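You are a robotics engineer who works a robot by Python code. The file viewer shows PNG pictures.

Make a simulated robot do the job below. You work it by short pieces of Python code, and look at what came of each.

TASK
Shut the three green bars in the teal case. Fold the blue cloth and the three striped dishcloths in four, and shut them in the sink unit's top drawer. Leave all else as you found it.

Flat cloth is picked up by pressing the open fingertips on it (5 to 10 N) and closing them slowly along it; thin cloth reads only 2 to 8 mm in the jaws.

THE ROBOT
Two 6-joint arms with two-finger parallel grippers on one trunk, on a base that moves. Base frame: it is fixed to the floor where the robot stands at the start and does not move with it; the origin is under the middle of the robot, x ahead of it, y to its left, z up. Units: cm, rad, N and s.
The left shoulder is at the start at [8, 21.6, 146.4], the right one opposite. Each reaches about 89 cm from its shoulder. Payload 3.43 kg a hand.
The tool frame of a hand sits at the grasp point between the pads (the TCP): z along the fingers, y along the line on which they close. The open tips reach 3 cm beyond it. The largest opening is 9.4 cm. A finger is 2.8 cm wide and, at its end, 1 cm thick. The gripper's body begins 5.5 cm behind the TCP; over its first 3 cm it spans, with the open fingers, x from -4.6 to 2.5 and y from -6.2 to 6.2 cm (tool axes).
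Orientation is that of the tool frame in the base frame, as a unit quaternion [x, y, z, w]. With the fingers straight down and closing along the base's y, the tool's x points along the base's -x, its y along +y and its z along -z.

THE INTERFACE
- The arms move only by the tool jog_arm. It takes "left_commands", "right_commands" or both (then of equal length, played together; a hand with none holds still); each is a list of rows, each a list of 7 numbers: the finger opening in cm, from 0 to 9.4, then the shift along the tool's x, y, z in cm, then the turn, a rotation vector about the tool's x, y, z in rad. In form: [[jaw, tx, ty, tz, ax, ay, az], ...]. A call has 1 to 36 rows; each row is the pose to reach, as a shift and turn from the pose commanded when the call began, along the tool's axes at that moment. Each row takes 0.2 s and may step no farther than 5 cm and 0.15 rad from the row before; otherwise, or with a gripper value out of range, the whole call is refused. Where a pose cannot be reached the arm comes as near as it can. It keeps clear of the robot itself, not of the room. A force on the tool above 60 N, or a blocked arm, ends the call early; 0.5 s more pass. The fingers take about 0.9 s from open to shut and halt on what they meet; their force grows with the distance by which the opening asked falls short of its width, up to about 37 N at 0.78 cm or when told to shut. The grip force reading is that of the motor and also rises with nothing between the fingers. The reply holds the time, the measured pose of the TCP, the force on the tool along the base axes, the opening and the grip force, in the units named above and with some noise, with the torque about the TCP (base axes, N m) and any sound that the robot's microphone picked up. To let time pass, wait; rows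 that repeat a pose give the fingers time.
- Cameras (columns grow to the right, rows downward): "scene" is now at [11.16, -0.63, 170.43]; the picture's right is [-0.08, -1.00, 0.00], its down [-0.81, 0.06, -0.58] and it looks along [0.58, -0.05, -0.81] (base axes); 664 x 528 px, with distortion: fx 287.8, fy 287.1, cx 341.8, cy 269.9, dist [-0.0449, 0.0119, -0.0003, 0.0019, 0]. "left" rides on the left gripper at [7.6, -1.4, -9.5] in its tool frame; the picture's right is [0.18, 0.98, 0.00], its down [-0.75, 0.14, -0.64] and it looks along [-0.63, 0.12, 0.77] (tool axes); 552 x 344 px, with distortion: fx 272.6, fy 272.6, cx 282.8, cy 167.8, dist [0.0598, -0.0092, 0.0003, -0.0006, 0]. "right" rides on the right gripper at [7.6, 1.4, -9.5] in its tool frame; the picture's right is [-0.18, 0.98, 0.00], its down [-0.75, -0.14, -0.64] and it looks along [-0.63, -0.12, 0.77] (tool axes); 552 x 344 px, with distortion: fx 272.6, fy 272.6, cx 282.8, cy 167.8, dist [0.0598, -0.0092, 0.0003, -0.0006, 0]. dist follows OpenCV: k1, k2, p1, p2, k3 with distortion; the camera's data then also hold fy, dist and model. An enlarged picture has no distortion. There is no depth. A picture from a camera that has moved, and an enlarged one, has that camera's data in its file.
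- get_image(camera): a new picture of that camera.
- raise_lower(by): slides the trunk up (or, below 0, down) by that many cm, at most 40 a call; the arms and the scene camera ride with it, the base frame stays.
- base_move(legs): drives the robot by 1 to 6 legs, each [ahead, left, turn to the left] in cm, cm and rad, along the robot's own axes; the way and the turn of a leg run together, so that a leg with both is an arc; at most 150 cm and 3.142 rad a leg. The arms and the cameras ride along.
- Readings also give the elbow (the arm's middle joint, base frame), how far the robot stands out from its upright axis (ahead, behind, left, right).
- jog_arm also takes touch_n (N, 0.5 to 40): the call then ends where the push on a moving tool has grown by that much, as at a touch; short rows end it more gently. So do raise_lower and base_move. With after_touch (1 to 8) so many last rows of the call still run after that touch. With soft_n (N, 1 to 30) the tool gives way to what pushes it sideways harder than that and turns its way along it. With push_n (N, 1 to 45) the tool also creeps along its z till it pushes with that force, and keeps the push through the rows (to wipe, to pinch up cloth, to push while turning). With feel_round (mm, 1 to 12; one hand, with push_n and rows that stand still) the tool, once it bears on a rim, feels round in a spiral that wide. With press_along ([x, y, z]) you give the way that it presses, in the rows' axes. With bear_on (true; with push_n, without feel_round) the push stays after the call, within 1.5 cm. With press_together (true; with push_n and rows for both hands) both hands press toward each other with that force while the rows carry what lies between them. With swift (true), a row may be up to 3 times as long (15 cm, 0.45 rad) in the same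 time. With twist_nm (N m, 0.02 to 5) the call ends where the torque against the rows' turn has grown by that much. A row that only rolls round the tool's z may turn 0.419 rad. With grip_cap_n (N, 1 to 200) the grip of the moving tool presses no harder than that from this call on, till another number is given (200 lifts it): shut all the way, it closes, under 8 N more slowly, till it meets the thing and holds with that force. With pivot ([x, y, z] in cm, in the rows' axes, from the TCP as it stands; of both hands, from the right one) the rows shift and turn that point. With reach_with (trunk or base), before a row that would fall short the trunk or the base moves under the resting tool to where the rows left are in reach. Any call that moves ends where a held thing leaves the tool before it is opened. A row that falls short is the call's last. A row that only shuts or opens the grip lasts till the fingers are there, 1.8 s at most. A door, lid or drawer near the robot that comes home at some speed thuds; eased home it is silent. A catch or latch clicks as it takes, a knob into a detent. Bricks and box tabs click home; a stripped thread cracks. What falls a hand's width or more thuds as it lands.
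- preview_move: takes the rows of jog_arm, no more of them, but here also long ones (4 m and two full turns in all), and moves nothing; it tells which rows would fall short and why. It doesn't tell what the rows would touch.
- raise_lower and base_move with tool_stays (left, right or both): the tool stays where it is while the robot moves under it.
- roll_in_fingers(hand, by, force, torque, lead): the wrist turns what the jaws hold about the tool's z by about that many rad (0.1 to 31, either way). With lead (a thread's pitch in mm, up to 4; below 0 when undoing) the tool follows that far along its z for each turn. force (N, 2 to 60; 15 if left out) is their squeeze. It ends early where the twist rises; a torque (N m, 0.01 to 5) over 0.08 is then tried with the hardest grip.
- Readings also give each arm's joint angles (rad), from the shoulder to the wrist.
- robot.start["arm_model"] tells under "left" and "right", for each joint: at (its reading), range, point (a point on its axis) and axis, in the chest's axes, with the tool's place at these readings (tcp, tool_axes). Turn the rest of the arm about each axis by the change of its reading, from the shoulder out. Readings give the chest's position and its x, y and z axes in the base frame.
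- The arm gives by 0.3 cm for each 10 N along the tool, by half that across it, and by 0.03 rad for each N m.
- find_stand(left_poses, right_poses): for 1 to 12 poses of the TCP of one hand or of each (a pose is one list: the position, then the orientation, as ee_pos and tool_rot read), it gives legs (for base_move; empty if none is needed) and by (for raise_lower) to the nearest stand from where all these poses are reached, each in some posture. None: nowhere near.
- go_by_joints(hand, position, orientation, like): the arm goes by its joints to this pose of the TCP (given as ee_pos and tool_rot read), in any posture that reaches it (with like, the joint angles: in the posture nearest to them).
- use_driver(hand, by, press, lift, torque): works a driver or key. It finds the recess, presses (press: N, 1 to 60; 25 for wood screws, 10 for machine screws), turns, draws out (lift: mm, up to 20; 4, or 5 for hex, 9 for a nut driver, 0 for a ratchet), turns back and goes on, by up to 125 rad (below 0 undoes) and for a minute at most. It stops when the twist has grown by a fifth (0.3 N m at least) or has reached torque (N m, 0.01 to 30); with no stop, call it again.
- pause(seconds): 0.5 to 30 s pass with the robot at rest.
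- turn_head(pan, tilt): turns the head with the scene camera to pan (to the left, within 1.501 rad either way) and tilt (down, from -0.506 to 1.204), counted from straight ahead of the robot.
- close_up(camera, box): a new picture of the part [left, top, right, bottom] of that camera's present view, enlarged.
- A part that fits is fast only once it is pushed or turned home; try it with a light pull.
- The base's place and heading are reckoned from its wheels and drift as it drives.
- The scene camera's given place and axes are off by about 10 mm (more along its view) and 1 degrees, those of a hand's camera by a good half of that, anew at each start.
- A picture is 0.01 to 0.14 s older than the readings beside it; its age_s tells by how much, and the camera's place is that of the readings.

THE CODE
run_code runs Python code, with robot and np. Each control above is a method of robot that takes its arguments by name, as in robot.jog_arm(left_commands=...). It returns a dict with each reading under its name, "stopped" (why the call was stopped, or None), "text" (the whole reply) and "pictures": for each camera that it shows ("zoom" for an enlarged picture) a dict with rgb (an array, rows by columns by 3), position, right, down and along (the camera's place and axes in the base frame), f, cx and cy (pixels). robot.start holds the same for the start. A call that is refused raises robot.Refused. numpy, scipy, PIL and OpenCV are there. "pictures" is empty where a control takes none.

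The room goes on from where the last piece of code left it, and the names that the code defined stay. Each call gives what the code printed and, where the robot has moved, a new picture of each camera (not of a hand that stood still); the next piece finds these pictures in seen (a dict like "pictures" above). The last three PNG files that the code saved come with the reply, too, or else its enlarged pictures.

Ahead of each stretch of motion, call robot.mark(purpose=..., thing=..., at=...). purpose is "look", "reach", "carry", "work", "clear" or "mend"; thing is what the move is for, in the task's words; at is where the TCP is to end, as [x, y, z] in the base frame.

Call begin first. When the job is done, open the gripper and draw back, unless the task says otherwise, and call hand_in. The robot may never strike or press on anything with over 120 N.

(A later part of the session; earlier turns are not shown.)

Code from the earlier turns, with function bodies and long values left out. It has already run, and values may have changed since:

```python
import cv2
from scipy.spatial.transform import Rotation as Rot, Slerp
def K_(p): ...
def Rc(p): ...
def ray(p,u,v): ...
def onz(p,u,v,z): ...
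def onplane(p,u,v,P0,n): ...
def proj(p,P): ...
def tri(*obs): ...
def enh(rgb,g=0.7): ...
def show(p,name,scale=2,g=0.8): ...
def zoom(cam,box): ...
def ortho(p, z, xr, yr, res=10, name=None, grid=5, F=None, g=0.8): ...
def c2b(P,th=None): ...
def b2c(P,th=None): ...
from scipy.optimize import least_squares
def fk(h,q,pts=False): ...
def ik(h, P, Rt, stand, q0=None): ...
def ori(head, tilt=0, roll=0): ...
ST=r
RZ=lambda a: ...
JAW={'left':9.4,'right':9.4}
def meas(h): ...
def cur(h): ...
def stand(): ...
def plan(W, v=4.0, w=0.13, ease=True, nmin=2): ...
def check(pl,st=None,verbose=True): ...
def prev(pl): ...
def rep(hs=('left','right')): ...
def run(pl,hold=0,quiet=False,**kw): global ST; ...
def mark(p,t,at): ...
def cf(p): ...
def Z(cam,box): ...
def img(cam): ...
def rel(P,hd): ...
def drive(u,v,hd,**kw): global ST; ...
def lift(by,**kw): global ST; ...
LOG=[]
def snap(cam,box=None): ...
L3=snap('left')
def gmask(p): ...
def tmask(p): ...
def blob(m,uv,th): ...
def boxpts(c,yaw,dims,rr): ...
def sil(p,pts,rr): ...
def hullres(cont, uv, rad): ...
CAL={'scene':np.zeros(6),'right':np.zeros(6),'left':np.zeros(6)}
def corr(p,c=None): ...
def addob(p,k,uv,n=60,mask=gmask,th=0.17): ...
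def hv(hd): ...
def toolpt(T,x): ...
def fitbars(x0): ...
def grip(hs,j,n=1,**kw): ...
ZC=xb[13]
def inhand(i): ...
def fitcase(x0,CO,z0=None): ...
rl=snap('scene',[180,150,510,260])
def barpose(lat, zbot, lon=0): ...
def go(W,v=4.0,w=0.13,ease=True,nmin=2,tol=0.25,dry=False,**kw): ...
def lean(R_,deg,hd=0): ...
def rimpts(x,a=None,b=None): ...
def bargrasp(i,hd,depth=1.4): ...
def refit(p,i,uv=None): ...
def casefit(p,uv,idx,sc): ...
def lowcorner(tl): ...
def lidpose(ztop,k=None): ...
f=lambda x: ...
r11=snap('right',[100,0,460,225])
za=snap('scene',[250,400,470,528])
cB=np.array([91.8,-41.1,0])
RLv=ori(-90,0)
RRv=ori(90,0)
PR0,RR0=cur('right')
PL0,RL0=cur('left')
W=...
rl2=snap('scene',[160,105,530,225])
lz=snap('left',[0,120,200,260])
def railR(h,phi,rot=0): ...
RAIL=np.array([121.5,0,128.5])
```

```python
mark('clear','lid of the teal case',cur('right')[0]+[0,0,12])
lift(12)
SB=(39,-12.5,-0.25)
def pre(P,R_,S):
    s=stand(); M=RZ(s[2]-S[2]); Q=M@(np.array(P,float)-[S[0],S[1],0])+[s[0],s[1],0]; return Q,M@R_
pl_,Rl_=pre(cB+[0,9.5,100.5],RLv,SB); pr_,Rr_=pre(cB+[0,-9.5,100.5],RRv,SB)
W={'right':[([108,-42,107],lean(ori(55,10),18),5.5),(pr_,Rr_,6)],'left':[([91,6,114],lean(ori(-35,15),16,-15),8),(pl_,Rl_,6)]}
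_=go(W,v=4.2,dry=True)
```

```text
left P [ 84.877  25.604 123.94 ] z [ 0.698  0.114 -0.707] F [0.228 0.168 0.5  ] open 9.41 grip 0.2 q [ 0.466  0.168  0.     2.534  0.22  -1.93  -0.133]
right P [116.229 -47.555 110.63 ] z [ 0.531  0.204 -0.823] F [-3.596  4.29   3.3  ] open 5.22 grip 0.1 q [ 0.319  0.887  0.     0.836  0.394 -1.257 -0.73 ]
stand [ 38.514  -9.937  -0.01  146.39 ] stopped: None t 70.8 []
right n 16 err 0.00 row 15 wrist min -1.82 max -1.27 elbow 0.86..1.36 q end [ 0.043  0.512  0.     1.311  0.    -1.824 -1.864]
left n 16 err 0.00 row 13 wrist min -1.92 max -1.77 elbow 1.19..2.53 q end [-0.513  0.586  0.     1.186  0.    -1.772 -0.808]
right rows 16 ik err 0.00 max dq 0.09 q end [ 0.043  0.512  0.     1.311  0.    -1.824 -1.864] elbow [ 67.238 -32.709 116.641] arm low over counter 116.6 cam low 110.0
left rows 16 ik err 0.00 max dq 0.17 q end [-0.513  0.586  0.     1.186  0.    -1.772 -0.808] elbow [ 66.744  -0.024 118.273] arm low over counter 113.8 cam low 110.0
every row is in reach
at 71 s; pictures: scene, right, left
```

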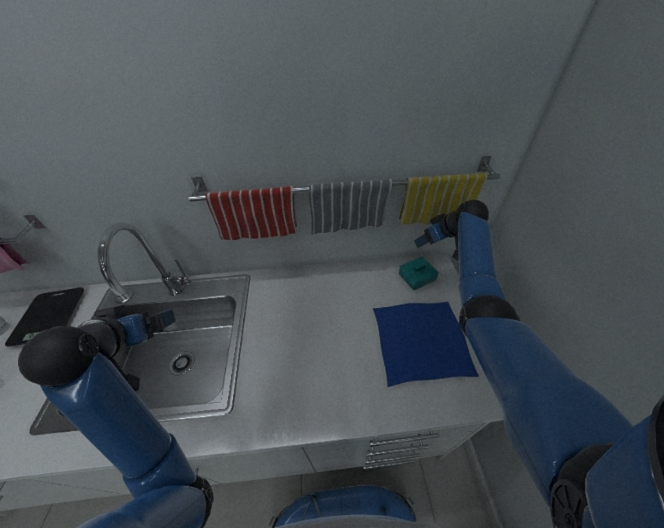

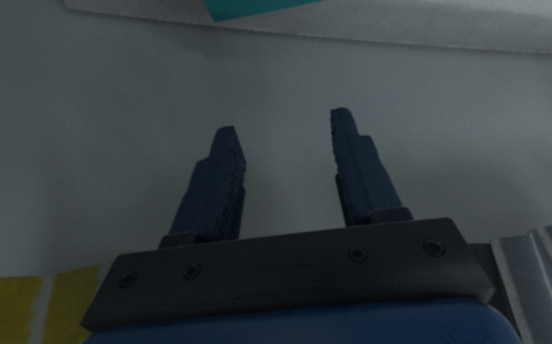

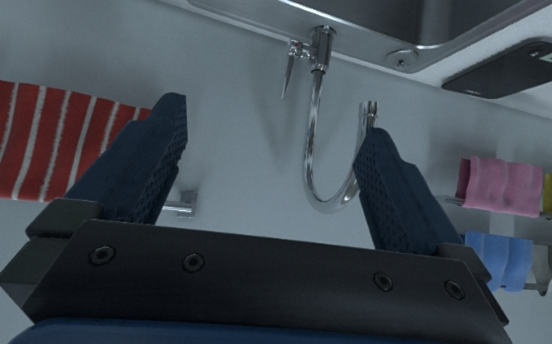

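```python
sb=snap('scene',[355,250,500,395]); Sfull=snap('scene')
im=ortho(corr(sb),ZC+0.2,(72,126),(-62,-20),16,'a',grid=2)
def bmask(p):
    a=cv2.GaussianBlur(p['rgb'].astype(np.float32),(0,0),1.0); return (a[...,2]-a[...,0])/(a[...,2]+a[...,0]+8)
def outline(p,seed,mask,th,z):
    q=corr(p); c=blob(mask(p),proj(q,seed)[0],th); return np.array([onz(q,u,v,z) for u,v in c[::3]])
def corners(O):
    return np.array([O[np.argmax(O[:,0]*a+O[:,1]*b)] for a,b in((-1,1),(1,1),(1,-1),(-1,-1))])
Ob=outline(sb,[92,-41,ZC],bmask,0.25,ZC+0.2); Cb=corners(Ob); print(Cb,Cb.mean(0),[round(np.linalg.norm(Cb[i]-Cb[(i+1)%4]),1) for i in range(4)])
cB=np.r_[Cb.mean(0)[:2],0]
pl_,Rl_=pre(cB+[0,9.5,100.5],RLv,SB); pr_,Rr_=pre(cB+[0,-9.5,100.5],RRv,SB)
W={'right':[([108,-42,107],lean(ori(55,10),18),5.5),(pr_,Rr_,6)],'left':[([91,6,114],lean(ori(-35,15),16,-15),8),(pl_,Rl_,6)]}
mark('reach','blue cloth',cB+[0,-9.5,94])
go(W,v=4.2)
drive(*SB)
for c in('left','right'): show(snap(c),c,2)
```

```text
[[ 78.284 -26.822  91.016]
 [104.94  -28.121  91.016]
 [104.265 -54.257  91.016]
 [ 77.746 -53.184  91.016]] [ 91.309 -40.596  91.016] [np.float64(26.7), np.float64(26.1), np.float64(26.5), np.float64(26.4)]
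right P [ 98.308 -33.975 100.6  ] z [ 0.003  0.003 -1.   ] F [-2.598 -1.122  0.   ] open 6.12 grip 0.1 q [ 0.037  0.494  0.     1.346  0.003 -1.838 -1.854]
left P [ 93.809 -15.548 100.55 ] z [ 0.  0. -1.] F [ 0.092 -0.722  0.5  ] open 6.12 grip 0.1 q [-0.511  0.565  0.     1.225  0.    -1.791 -0.806]
stand [ 38.507  -9.915  -0.01  146.4  ] stopped: None t 74.5 []
left P [ 91.197 -31.446 100.56 ] z [ 0.  0. -1.] F [ 0.14  -1.741  1.1  ] open 6.12 grip 0.0 q [-0.513  0.564  0.     1.227  0.    -1.791 -0.806]
right P [ 91.134 -50.413 100.57 ] z [ 0.002  0.004 -1.   ] F [-1.917  0.696  0.4  ] open 6.12 grip 0.0 q [ 0.037  0.494  0.     1.344  0.002 -1.838 -1.861]
stand [ 38.935 -12.62   -0.255 146.39 ] stopped: None t 76.3 []
at 76 s; pictures: scene, right, left, a.png, left.png, right.png
```

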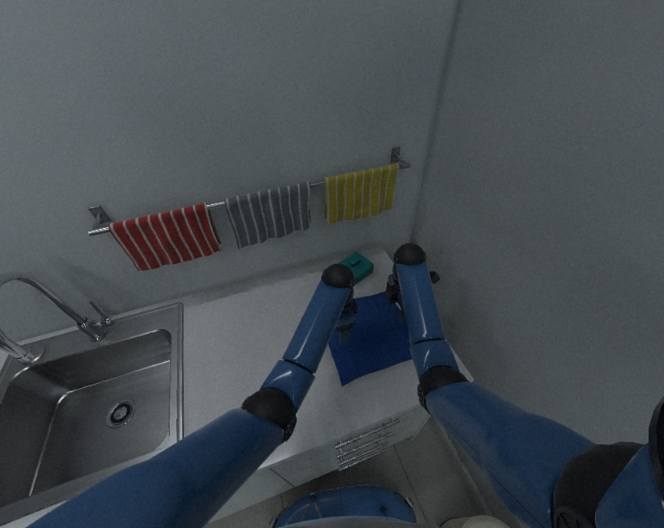

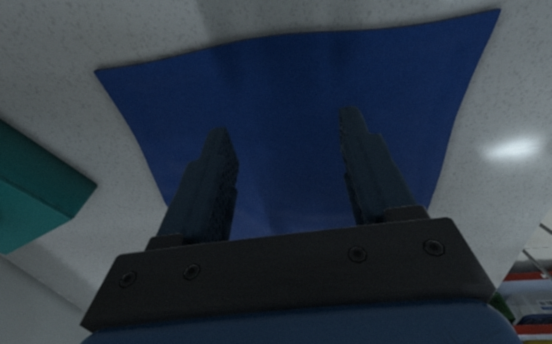

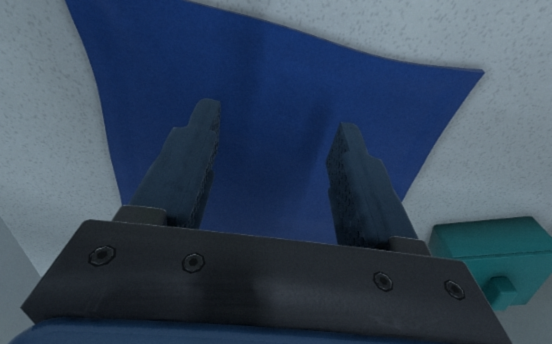

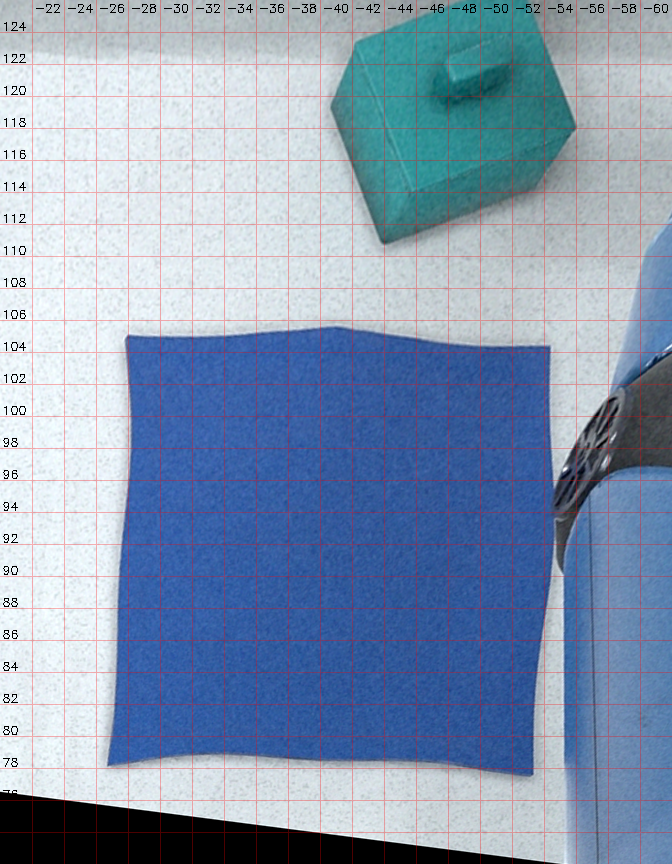

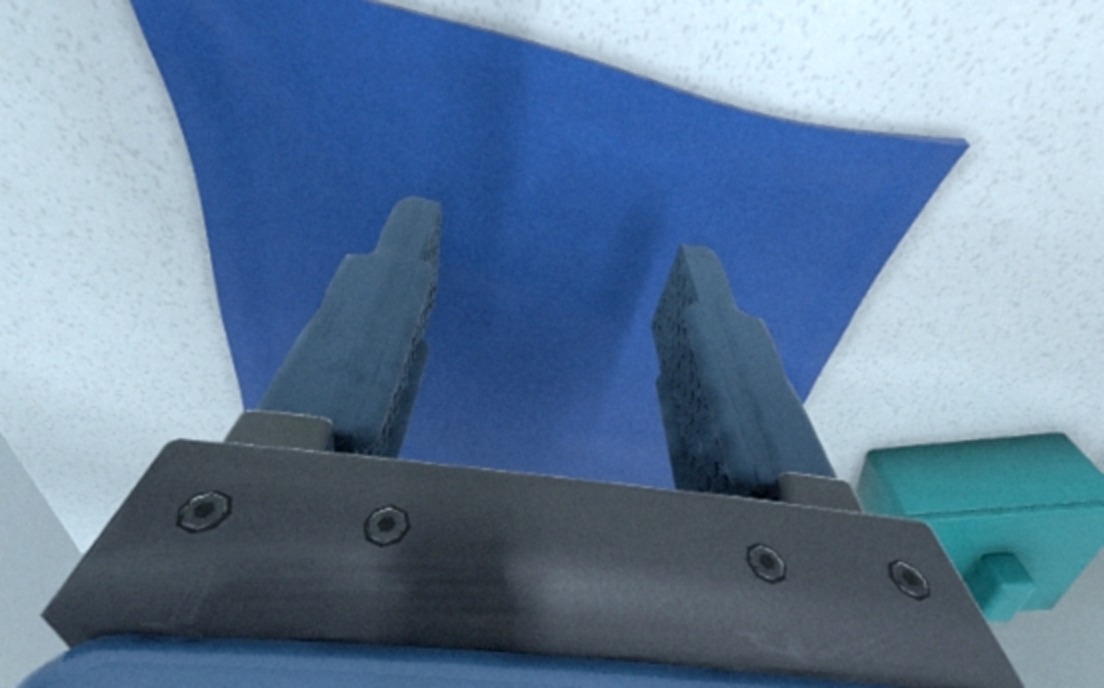

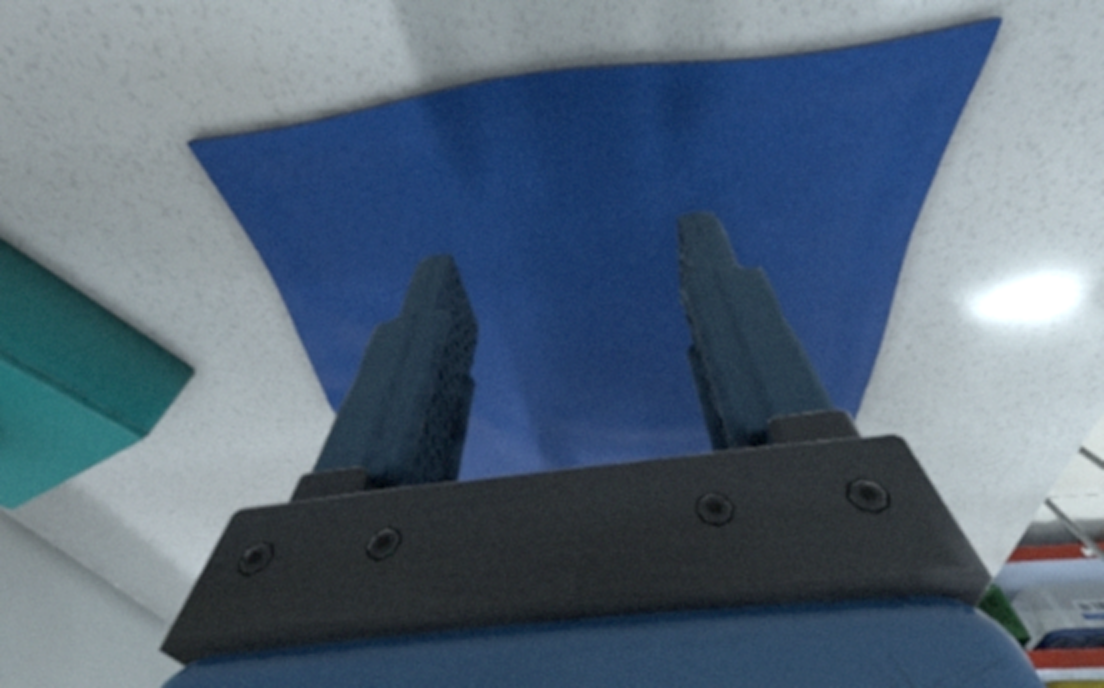

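```python
Lb,Rb_=LOG[-2],LOG[-1]; Sb=snap('scene')
CR=np.array([onz(corr(Rb_),u/2,v/2,ZC+0.25) for u,v in((189,143),(1001,19))]); print('right cam: far right, near right',CR,'before',Cb[[2,3]])
sz=snap('scene',[300,340,420,420]); 
O=outline(sz,[81,-33,ZC],bmask,0.25,ZC+0.2); nl=corners(O)[0]; print('scene near left',nl,'before',Cb[0])
print('left cam far left',onz(Lb,969/2,144/2,ZC+0.25),'before',Cb[1])
TL=Lb['tool']
PTL=[(Lb,toolpt(TL,[1.4,-3.06,3]),(441/2,203/2)),(Lb,toolpt(TL,[1.4,3.06,3]),(683/2,246/2)),(L3,toolpt(L3['tool'],[1.4,-4.7,3]),(371/2,191/2)),(L3,toolpt(L3['tool'],[1.4,4.7,3]),(741/2,256/2)),(L3,toolpt(L3['tool'],[-1.4,4.7,3]),(706/2,329/2))]
for p,X,uv in PTL: print(proj(p,X)[0],uv)
```

```text
right cam: far right, near right [[104.109 -54.119  91.066]
 [ 77.112 -53.073  91.066]] before [[104.265 -54.257  91.016]
 [ 77.746 -53.184  91.016]]
scene near left [ 78.244 -26.766  91.016] before [ 78.284 -26.822  91.016]
left cam far left [104.609 -28.534  91.066] before [104.94  -28.121  91.016]
[229.166  94.628] (220.5, 101.5)
[348.816 115.262] (341.5, 123.0)
[190.888  88.185] (185.5, 95.5)
[375.01  119.871] (370.5, 128.0)
[355.875 161.1  ] (353.0, 164.5)
at 76 s; pictures: 152_zoom.png
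```

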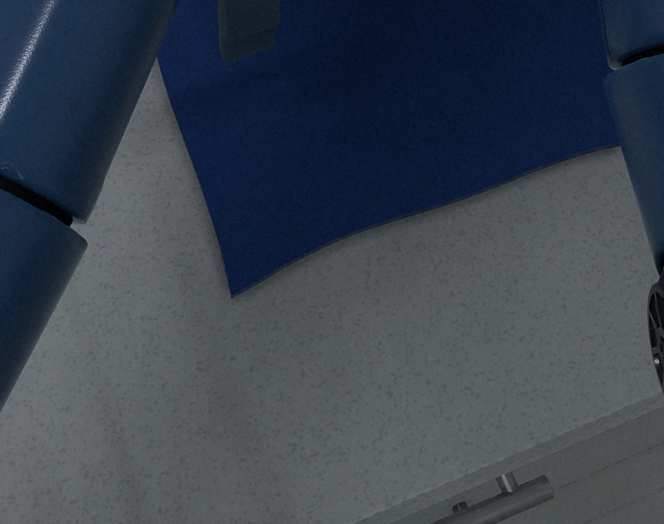

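```python
PTL2=PTL+[(Lb,np.r_[Cb[1][:2]-[0.1,0],ZC+0.25],(969/2,144/2)),(L3,np.array([121.3,22.55,128.45]),(384/2,414/2))]
def f(c): return np.r_[np.concatenate([(proj(corr(p,c),X)[0]-uv)/1.2 for p,X,uv in PTL2]),c[:3]/0.5,c[3:]/0.008]
s=least_squares(f,np.zeros(6)); print(s.x,s.fun); CAL['left']=s.x
gl=np.array([91.75,-31.2,94.4]); gr=np.array([91.0,-50.2,94.4])
RLv2=ori(-92,0); RRv2=ori(88,0)
go({'left':[(gl,RLv2,6)],'right':[(gr,RRv2,6)]},v=1.5)
for c in('left','right'): show(snap(c,[130,20,430,210]),c,1.5)
```

```text
[ 0.078 -0.306  0.118  0.005  0.015  0.004] [ 1.831  0.163  1.542 -0.8   -1.499 -0.188 -0.814 -1.226 -1.831  2.286  0.057  0.181  1.669 -0.507  0.157 -0.612  0.237  0.575  1.814  0.535]
left P [ 91.792 -31.061  94.46 ] z [ 0.004 -0.002 -1.   ] F [0.6   0.617 2.4  ] open 5.82 grip 0.1 q [-0.503  0.569  0.     1.028  0.    -1.593 -0.85 ]
right P [ 90.991 -50.087  94.48 ] z [ 0.003 -0.    -1.   ] F [-2.323  2.68   1.2  ] open 5.82 grip 0.3 q [ 0.035  0.473  0.     1.187  0.002 -1.656 -1.827]
stand [ 38.969 -12.464  -0.254 146.4  ] stopped: None t 78.0 []
at 78 s; pictures: scene, right, left, left.png, right.png
```

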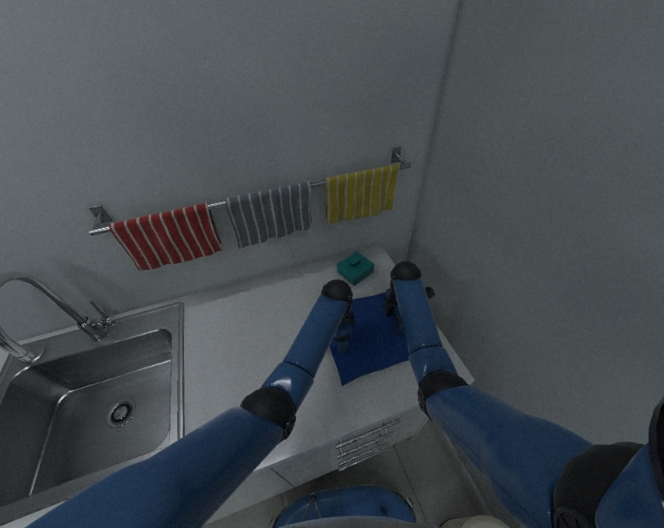

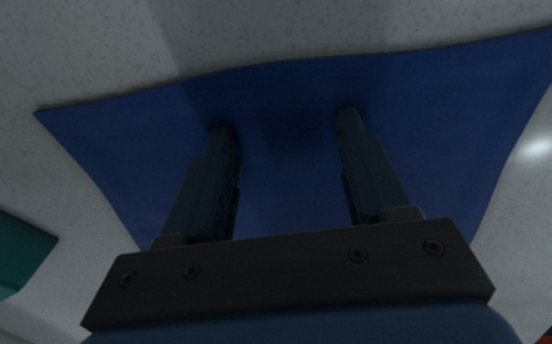

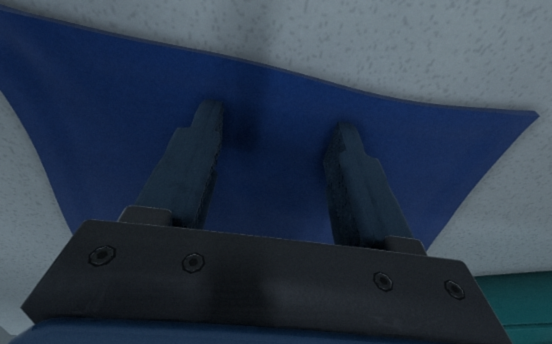

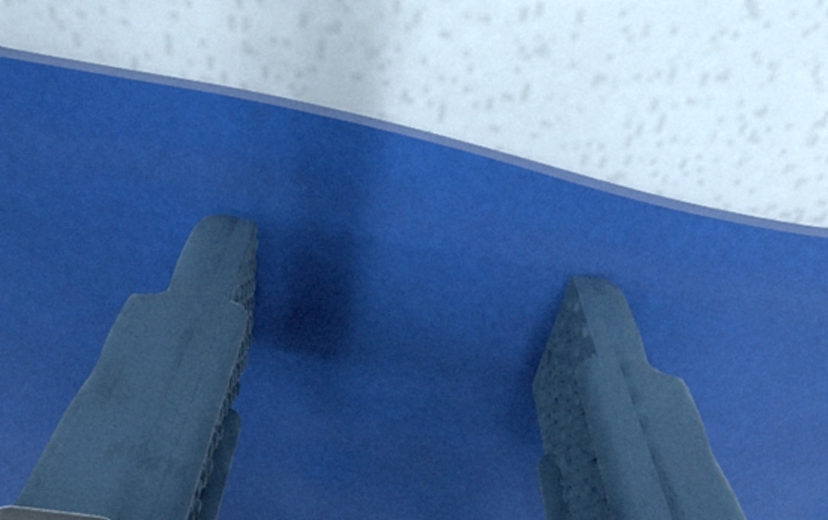

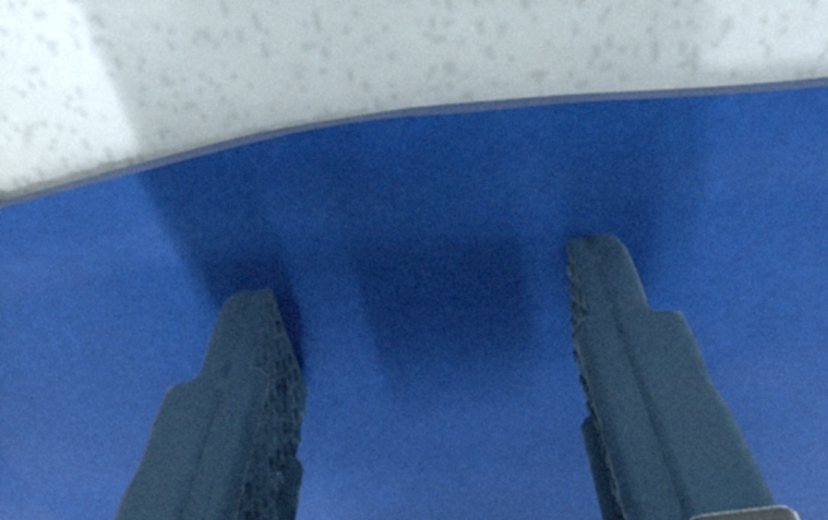

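```python
def pinch(hs,force=7,n=10,pre=5,end=0.0):
    pl={}
    for h in hs:
        j0=JAW[h]; js=[j0]*pre+list(np.linspace(j0,end,n+1)[1:])+[end]
        pl[h]=dict(rows=np.array([[j,0,0,0,0,0,0] for j in js],float),P=[cur(h)[0]],R=[cur(h)[1]])
    return run(pl,push_n=force)
mark('work','blue cloth',gr)
pinch(['left','right'])
print(ST['text'][:200])
for c in('left','right'): show(snap(c),c,2)
show(snap('scene',[290,240,470,400]),'a',1.5)
```

```text
left P [ 91.705 -31.099  94.36 ] z [ 0.003  0.003 -1.   ] F [ 1.681 -0.256  7.1  ] open 0.67 grip 5.8 q [-0.504  0.574  0.     1.012 -0.003 -1.587 -0.848]
right P [ 91.041 -50.024  94.35 ] z [-0.002 -0.004 -1.   ] F [-2.055  1.122  7.5  ] open 0.83 grip 13.2 q [ 0.031  0.482  0.     1.168 -0.005 -1.651 -1.82 ]
stand [ 38.831 -12.372  -0.254 146.4  ] stopped: None t 88.2 []
time_s: 88.2
left_ee_pos: [95.34, -16.95, 94.36]
left_tool_rot: [0.666, 0.746, 0.002, 0.0]
left_contact_force: [1.7, 0.0, 7.1]
left_mean force: [1.53, 0.09, 6.89]
left_ft_torque: [0.15, 0.14, 0.07]
le
at 88 s; pictures: scene, right, left, left.png, right.png, a.png
```

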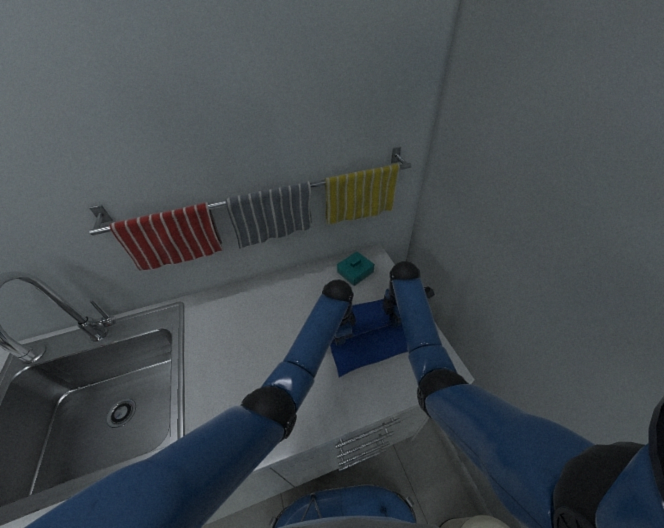

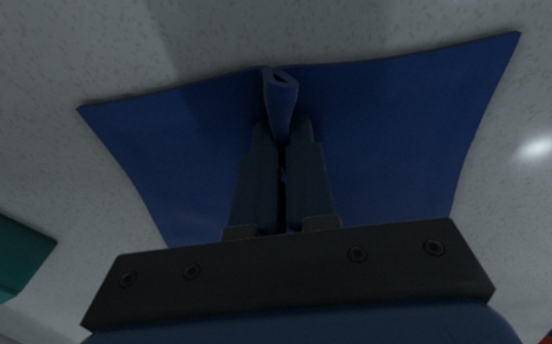

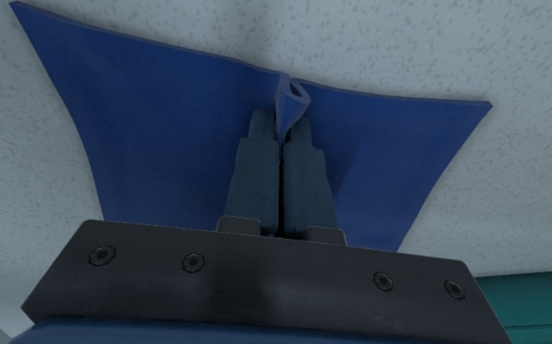

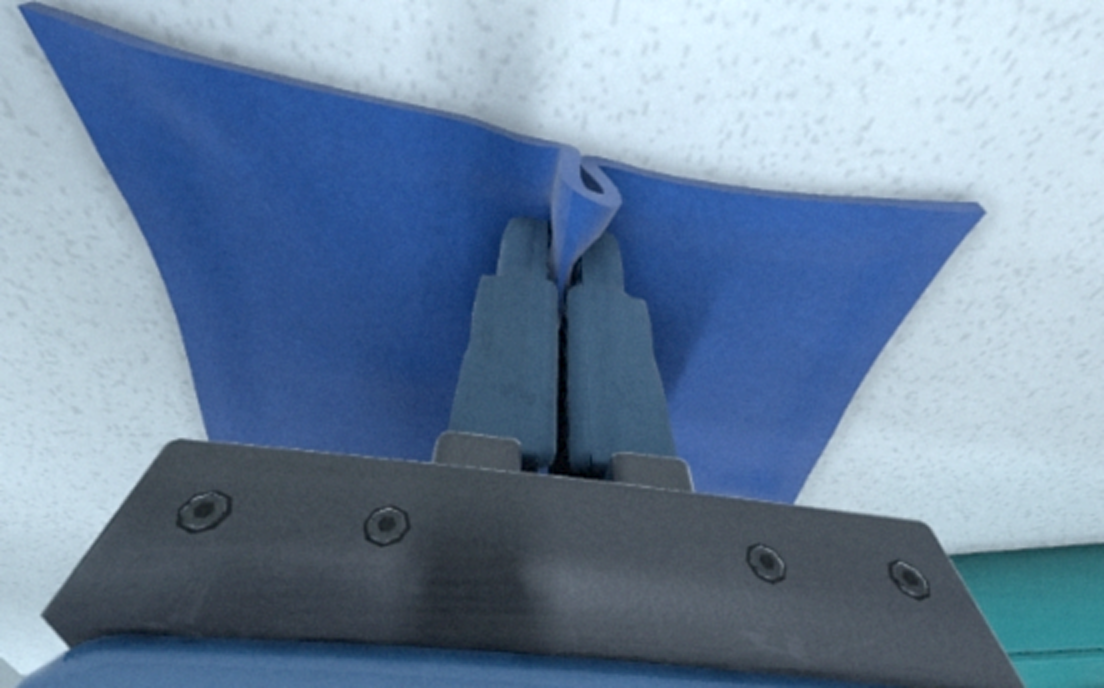

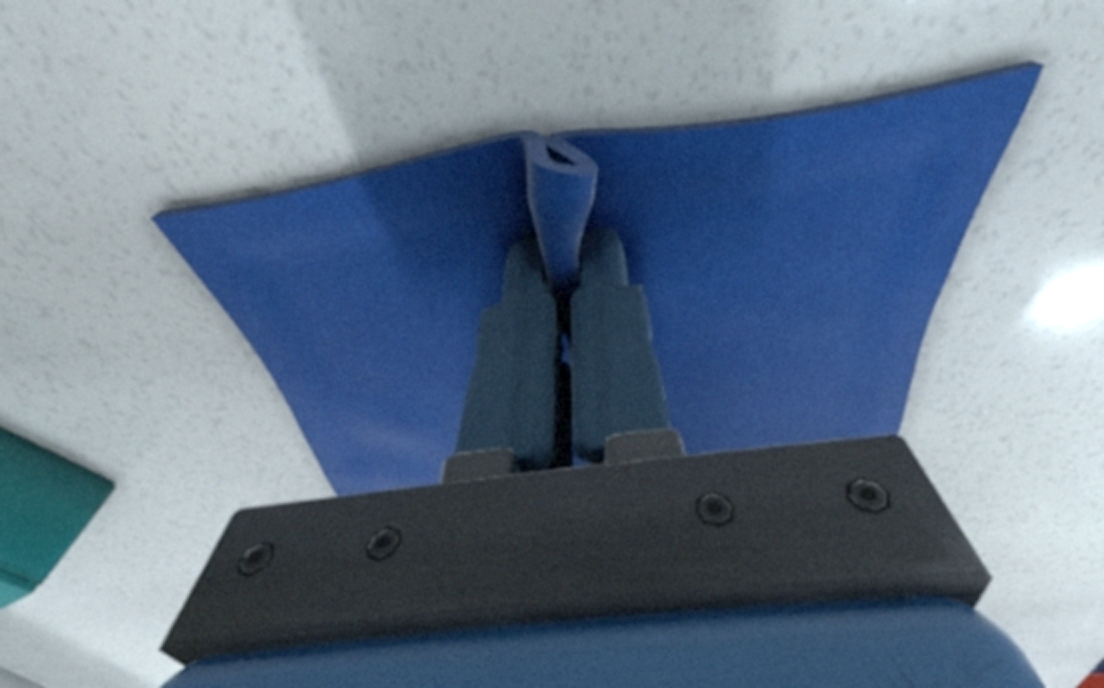

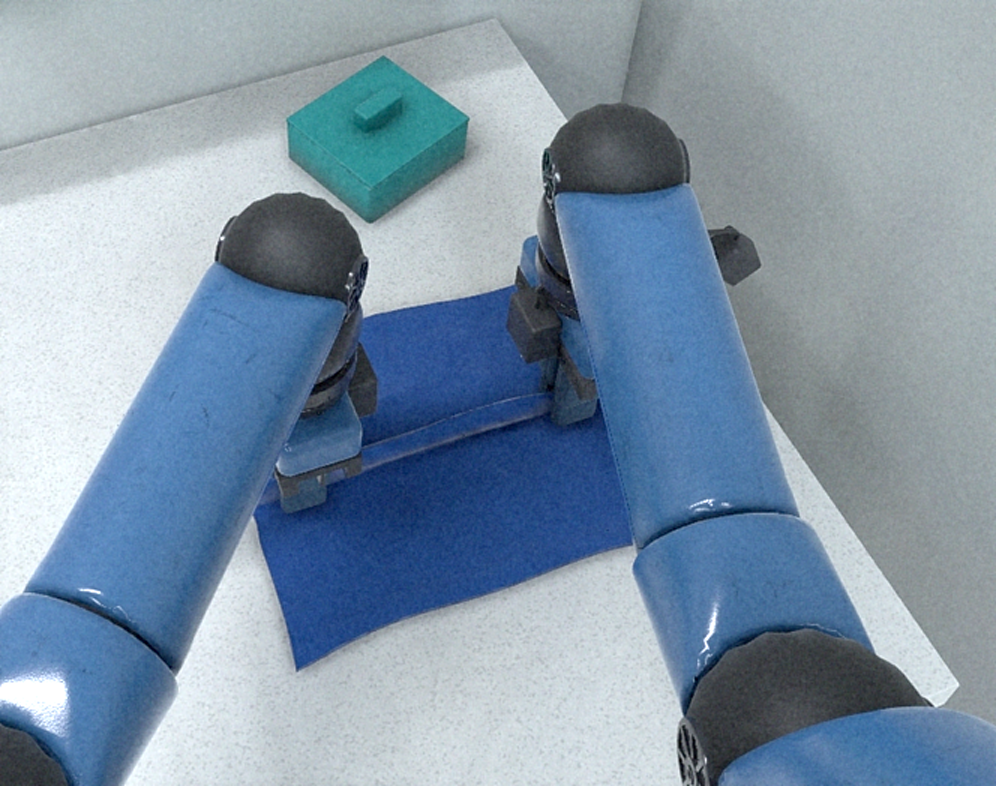

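```python
def tip2tcp(tip,R_): return np.array(tip,float)-3*R_[:,2]
def both(tl,tr,phi,hd=0,jaw=None,RL_=None,RR_=None):
    Rl=lean(ori(hd-90,0),phi,hd); Rr=lean(ori(hd+90,0),phi,hd)
    return (tip2tcp(tl,Rl),Rl,jaw),(tip2tcp(tr,Rr),Rr,jaw)
def W2(lst):
    return {'left':[a for a,b in lst],'right':[b for a,b in lst]}
ZT=91.1  # fingertip height when on the bare counter (by the arm's reckoning)
vl,vr=-31.0,-50.1
W=W2([both([92.5,vl,ZT+5],[92,vr,ZT+5],3),both([97,vl,ZT+11],[97,vr,ZT+11],14),both([102,vl,ZT+12.8],[102,vr,ZT+12.8],25)])
go(W,v=2.0,w=0.1)
for c in('left','right'): show(snap(c),c,2)
show(snap('scene',[290,210,470,370]),'a',1.5)
```

```text
left P [100.87  -30.895 106.33 ] z [ 0.418 -0.001 -0.908] F [ 1.754 -3.099  1.5  ] open 0.64 grip 4.8 q [-0.494  0.597  0.     1.293 -0.288 -1.564 -0.867]
right P [100.749 -50.106 106.25 ] z [ 0.422  0.003 -0.906] F [-1.698  6.125  1.1  ] open 0.78 grip 10.6 q [ 0.03   0.541  0.     1.386  0.122 -1.506 -1.84 ]
stand [ 38.998 -12.468  -0.254 146.39 ] stopped: None t 90.8 []
at 92 s; pictures: scene, right, left, left.png, right.png, a.png
```

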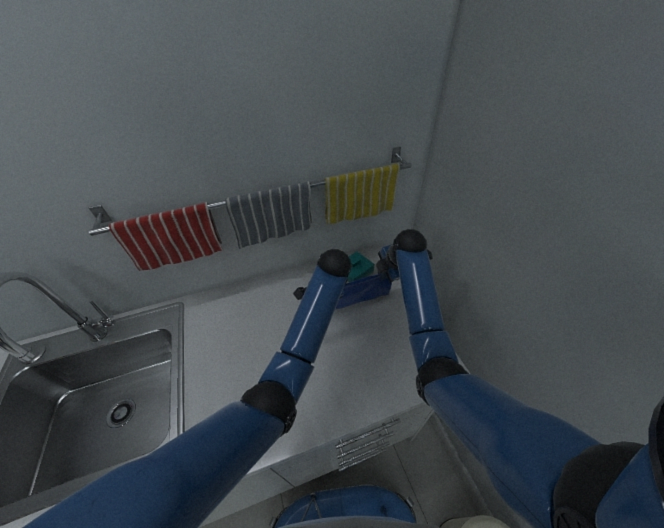

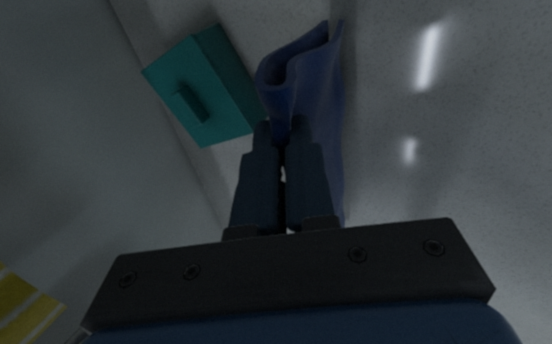

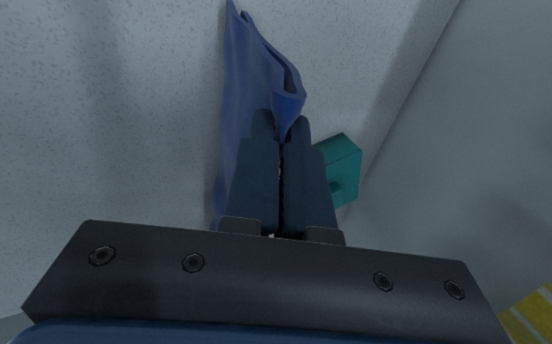

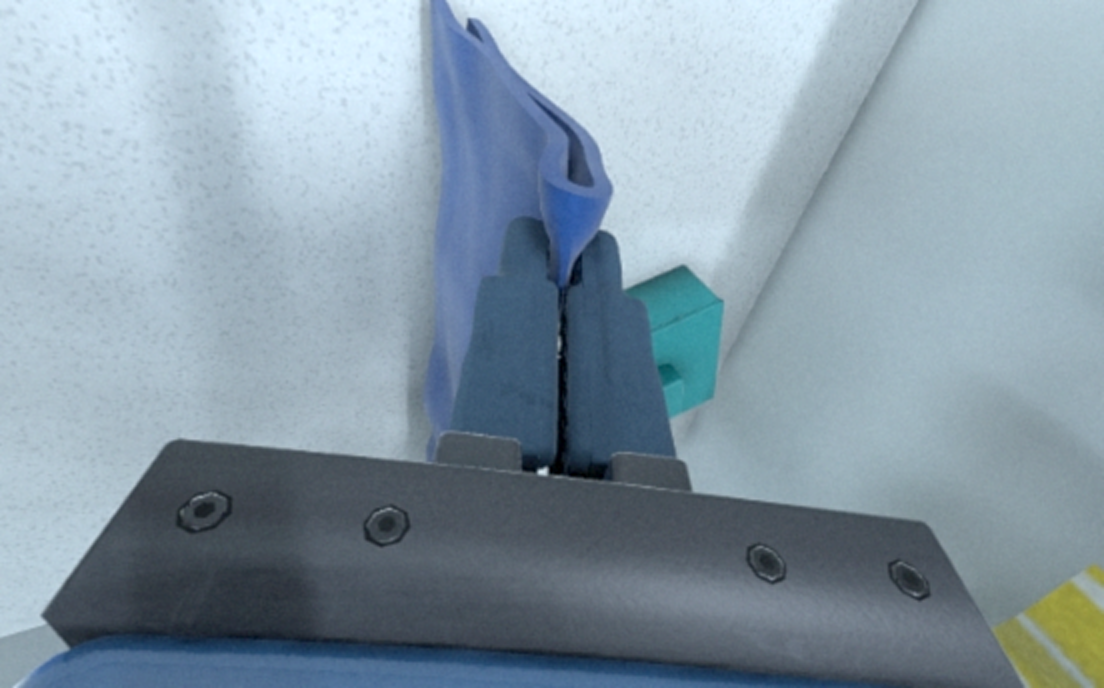

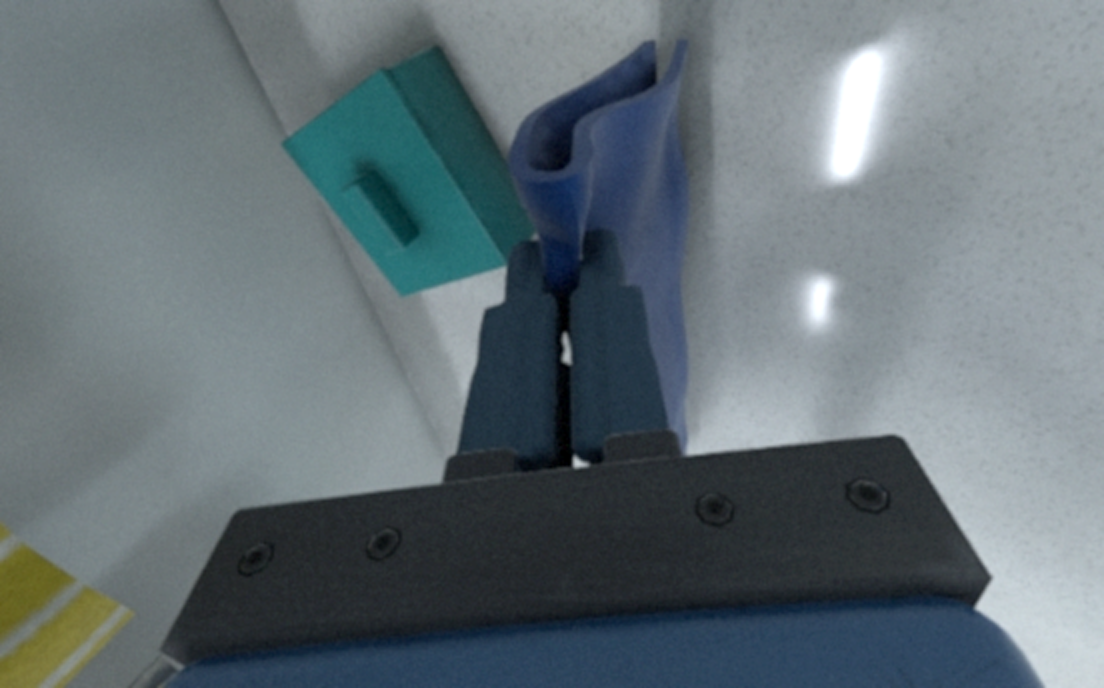

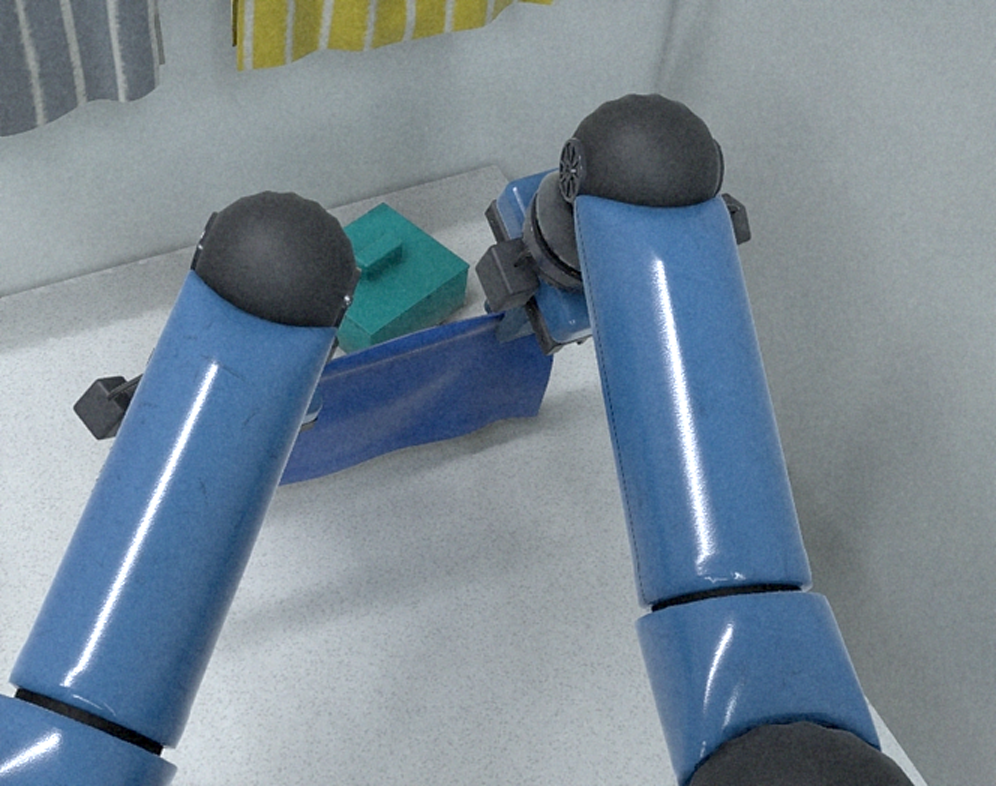

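```python
mark('work','blue cloth',[86.7,vr,94.5])
path=[(100.2,10.3,31),(96,6.0,40),(91.5,2.6,48),(88.8,1.6,50)]
go(W2([both([u,vl,ZT+h],[u,vr,ZT+h],ph) for u,h,ph in path]),v=1.5,w=0.1)
for c in('left','right'): show(snap(c),c,2)
show(snap('scene',[290,240,470,400]),'a',1.5)
```

```text
left P [ 86.522 -30.998  94.4  ] z [ 0.766 -0.006 -0.643] F [ 0.565 -1.603  1.4  ] open 0.64 grip 4.7 q [-0.852  0.175  0.     1.395 -0.813 -1.215 -0.307]
right P [ 86.457 -50.166  94.68 ] z [ 0.764  0.    -0.645] F [-2.779  6.998  2.1  ] open 0.71 grip 8.5 q [ 0.211 -0.07   0.     1.693  0.468 -0.867 -2.203]
stand [ 38.957 -12.472  -0.254 146.39 ] stopped: None t 95.7 []
at 96 s; pictures: scene, right, left, left.png, right.png, a.png
```

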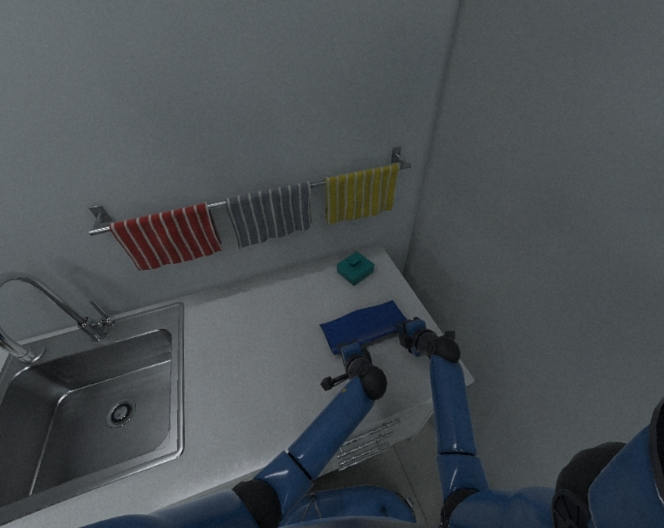

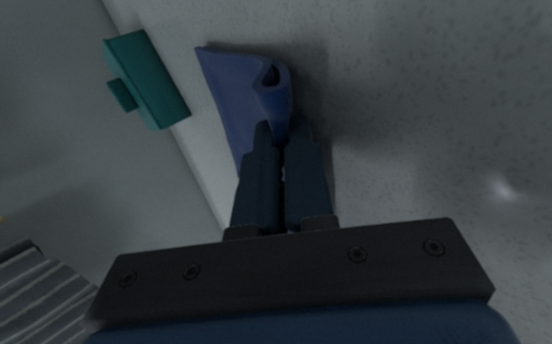

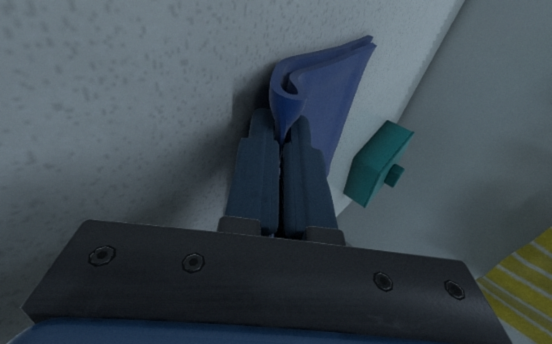

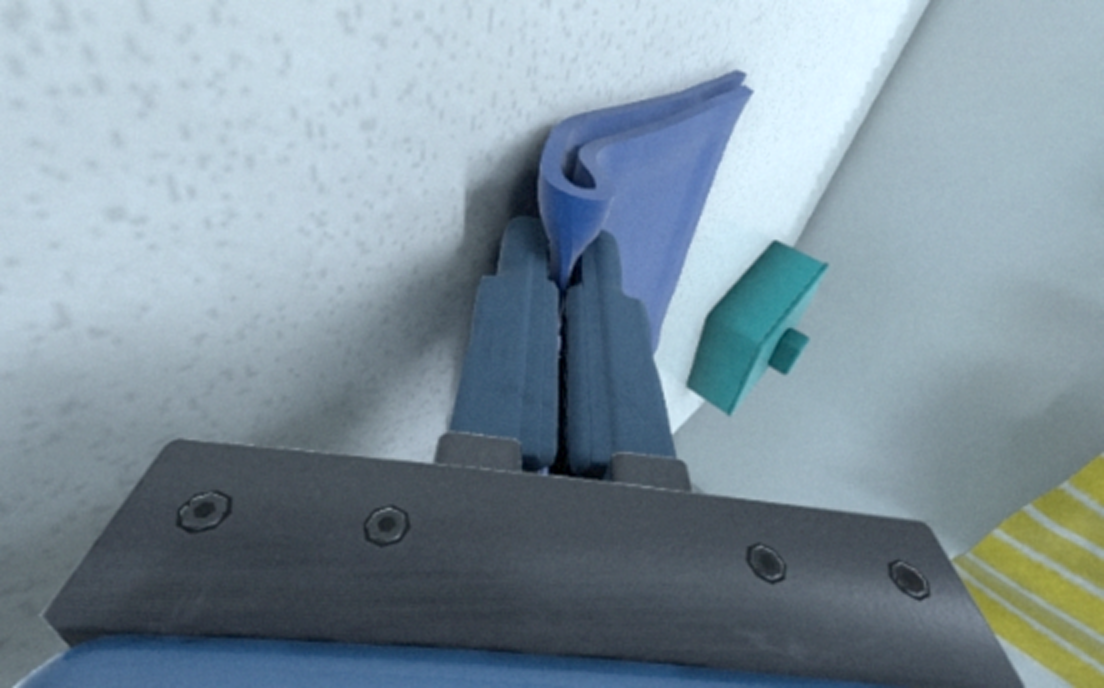

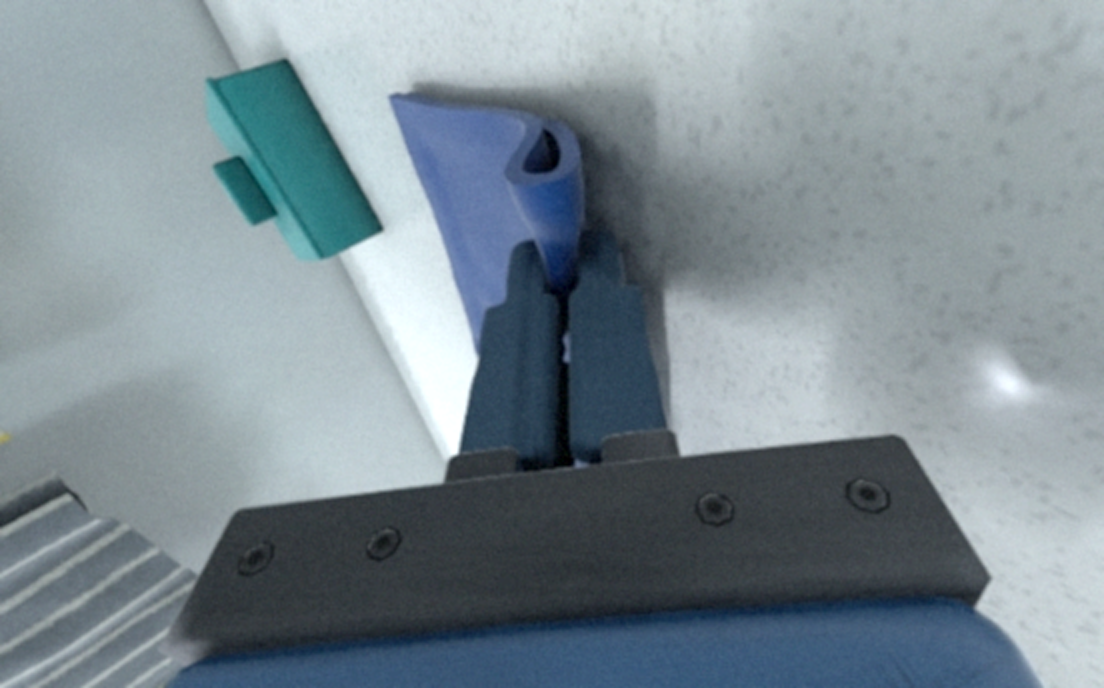

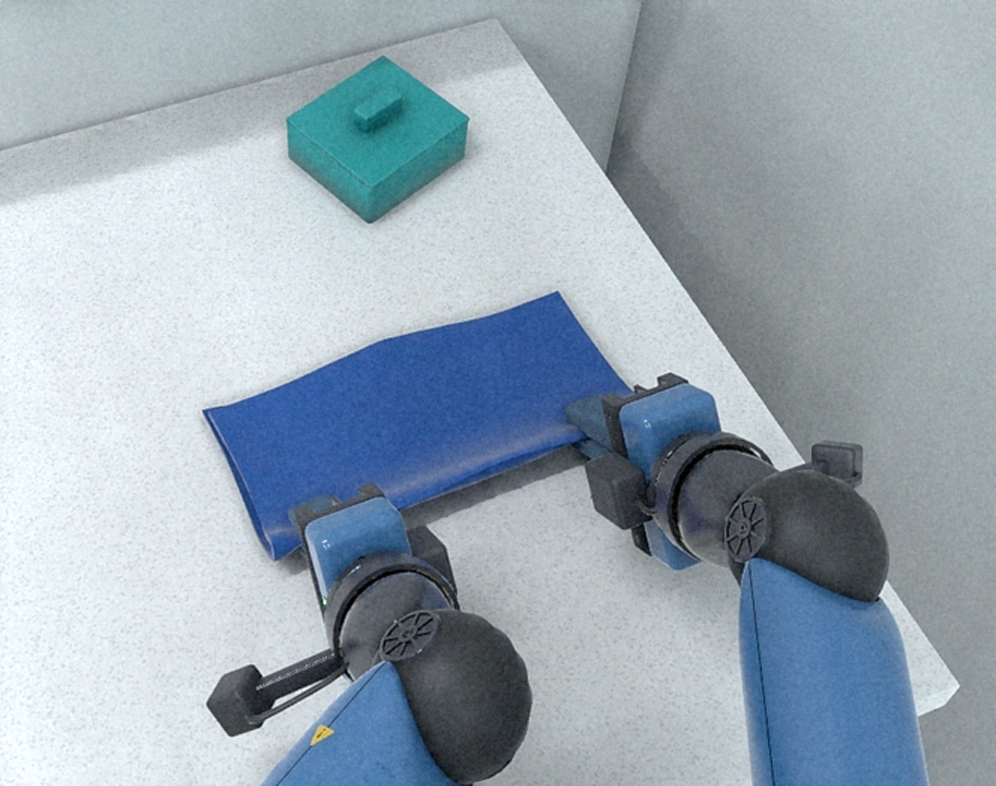

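```python
mark('clear','blue cloth',[82,vr,96.5])
def both_rel(d,jaw=None): return tuple((cur(h)[0]+np.array(d),None,jaw) for h in('left','right'))
go(W2([both_rel([0,0,0.3],2.0)]),nmin=3,ease=False,quiet=True)
go(W2([both_rel([-3.2,0,0.6],2.2),both_rel([-4.5,0,3],2.6)]),v=1.8)
rl3=snap('scene',[80,135,420,285]); show(rl3,'a',2)
show(snap('scene',[290,240,470,400]),'b',1.5)
```

```text
left P [ 82.07  -30.938  97.68 ] z [ 0.764 -0.006 -0.646] F [-0.355 -1.666 -0.2  ] open 2.65 grip 0.1 q [-0.949  0.117  0.     1.573 -0.812 -1.368 -0.328]
right P [ 81.926 -50.165  97.96 ] z [ 0.768 -0.    -0.64 ] F [-2.785  6.291  0.3  ] open 2.6 grip 0.0 q [ 0.281 -0.183  0.     1.902  0.492 -0.977 -2.229]
stand [ 38.947 -12.471  -0.254 146.4  ] stopped: None t 103.1 []
at 103 s; pictures: scene, right, left, a.png, b.png
```

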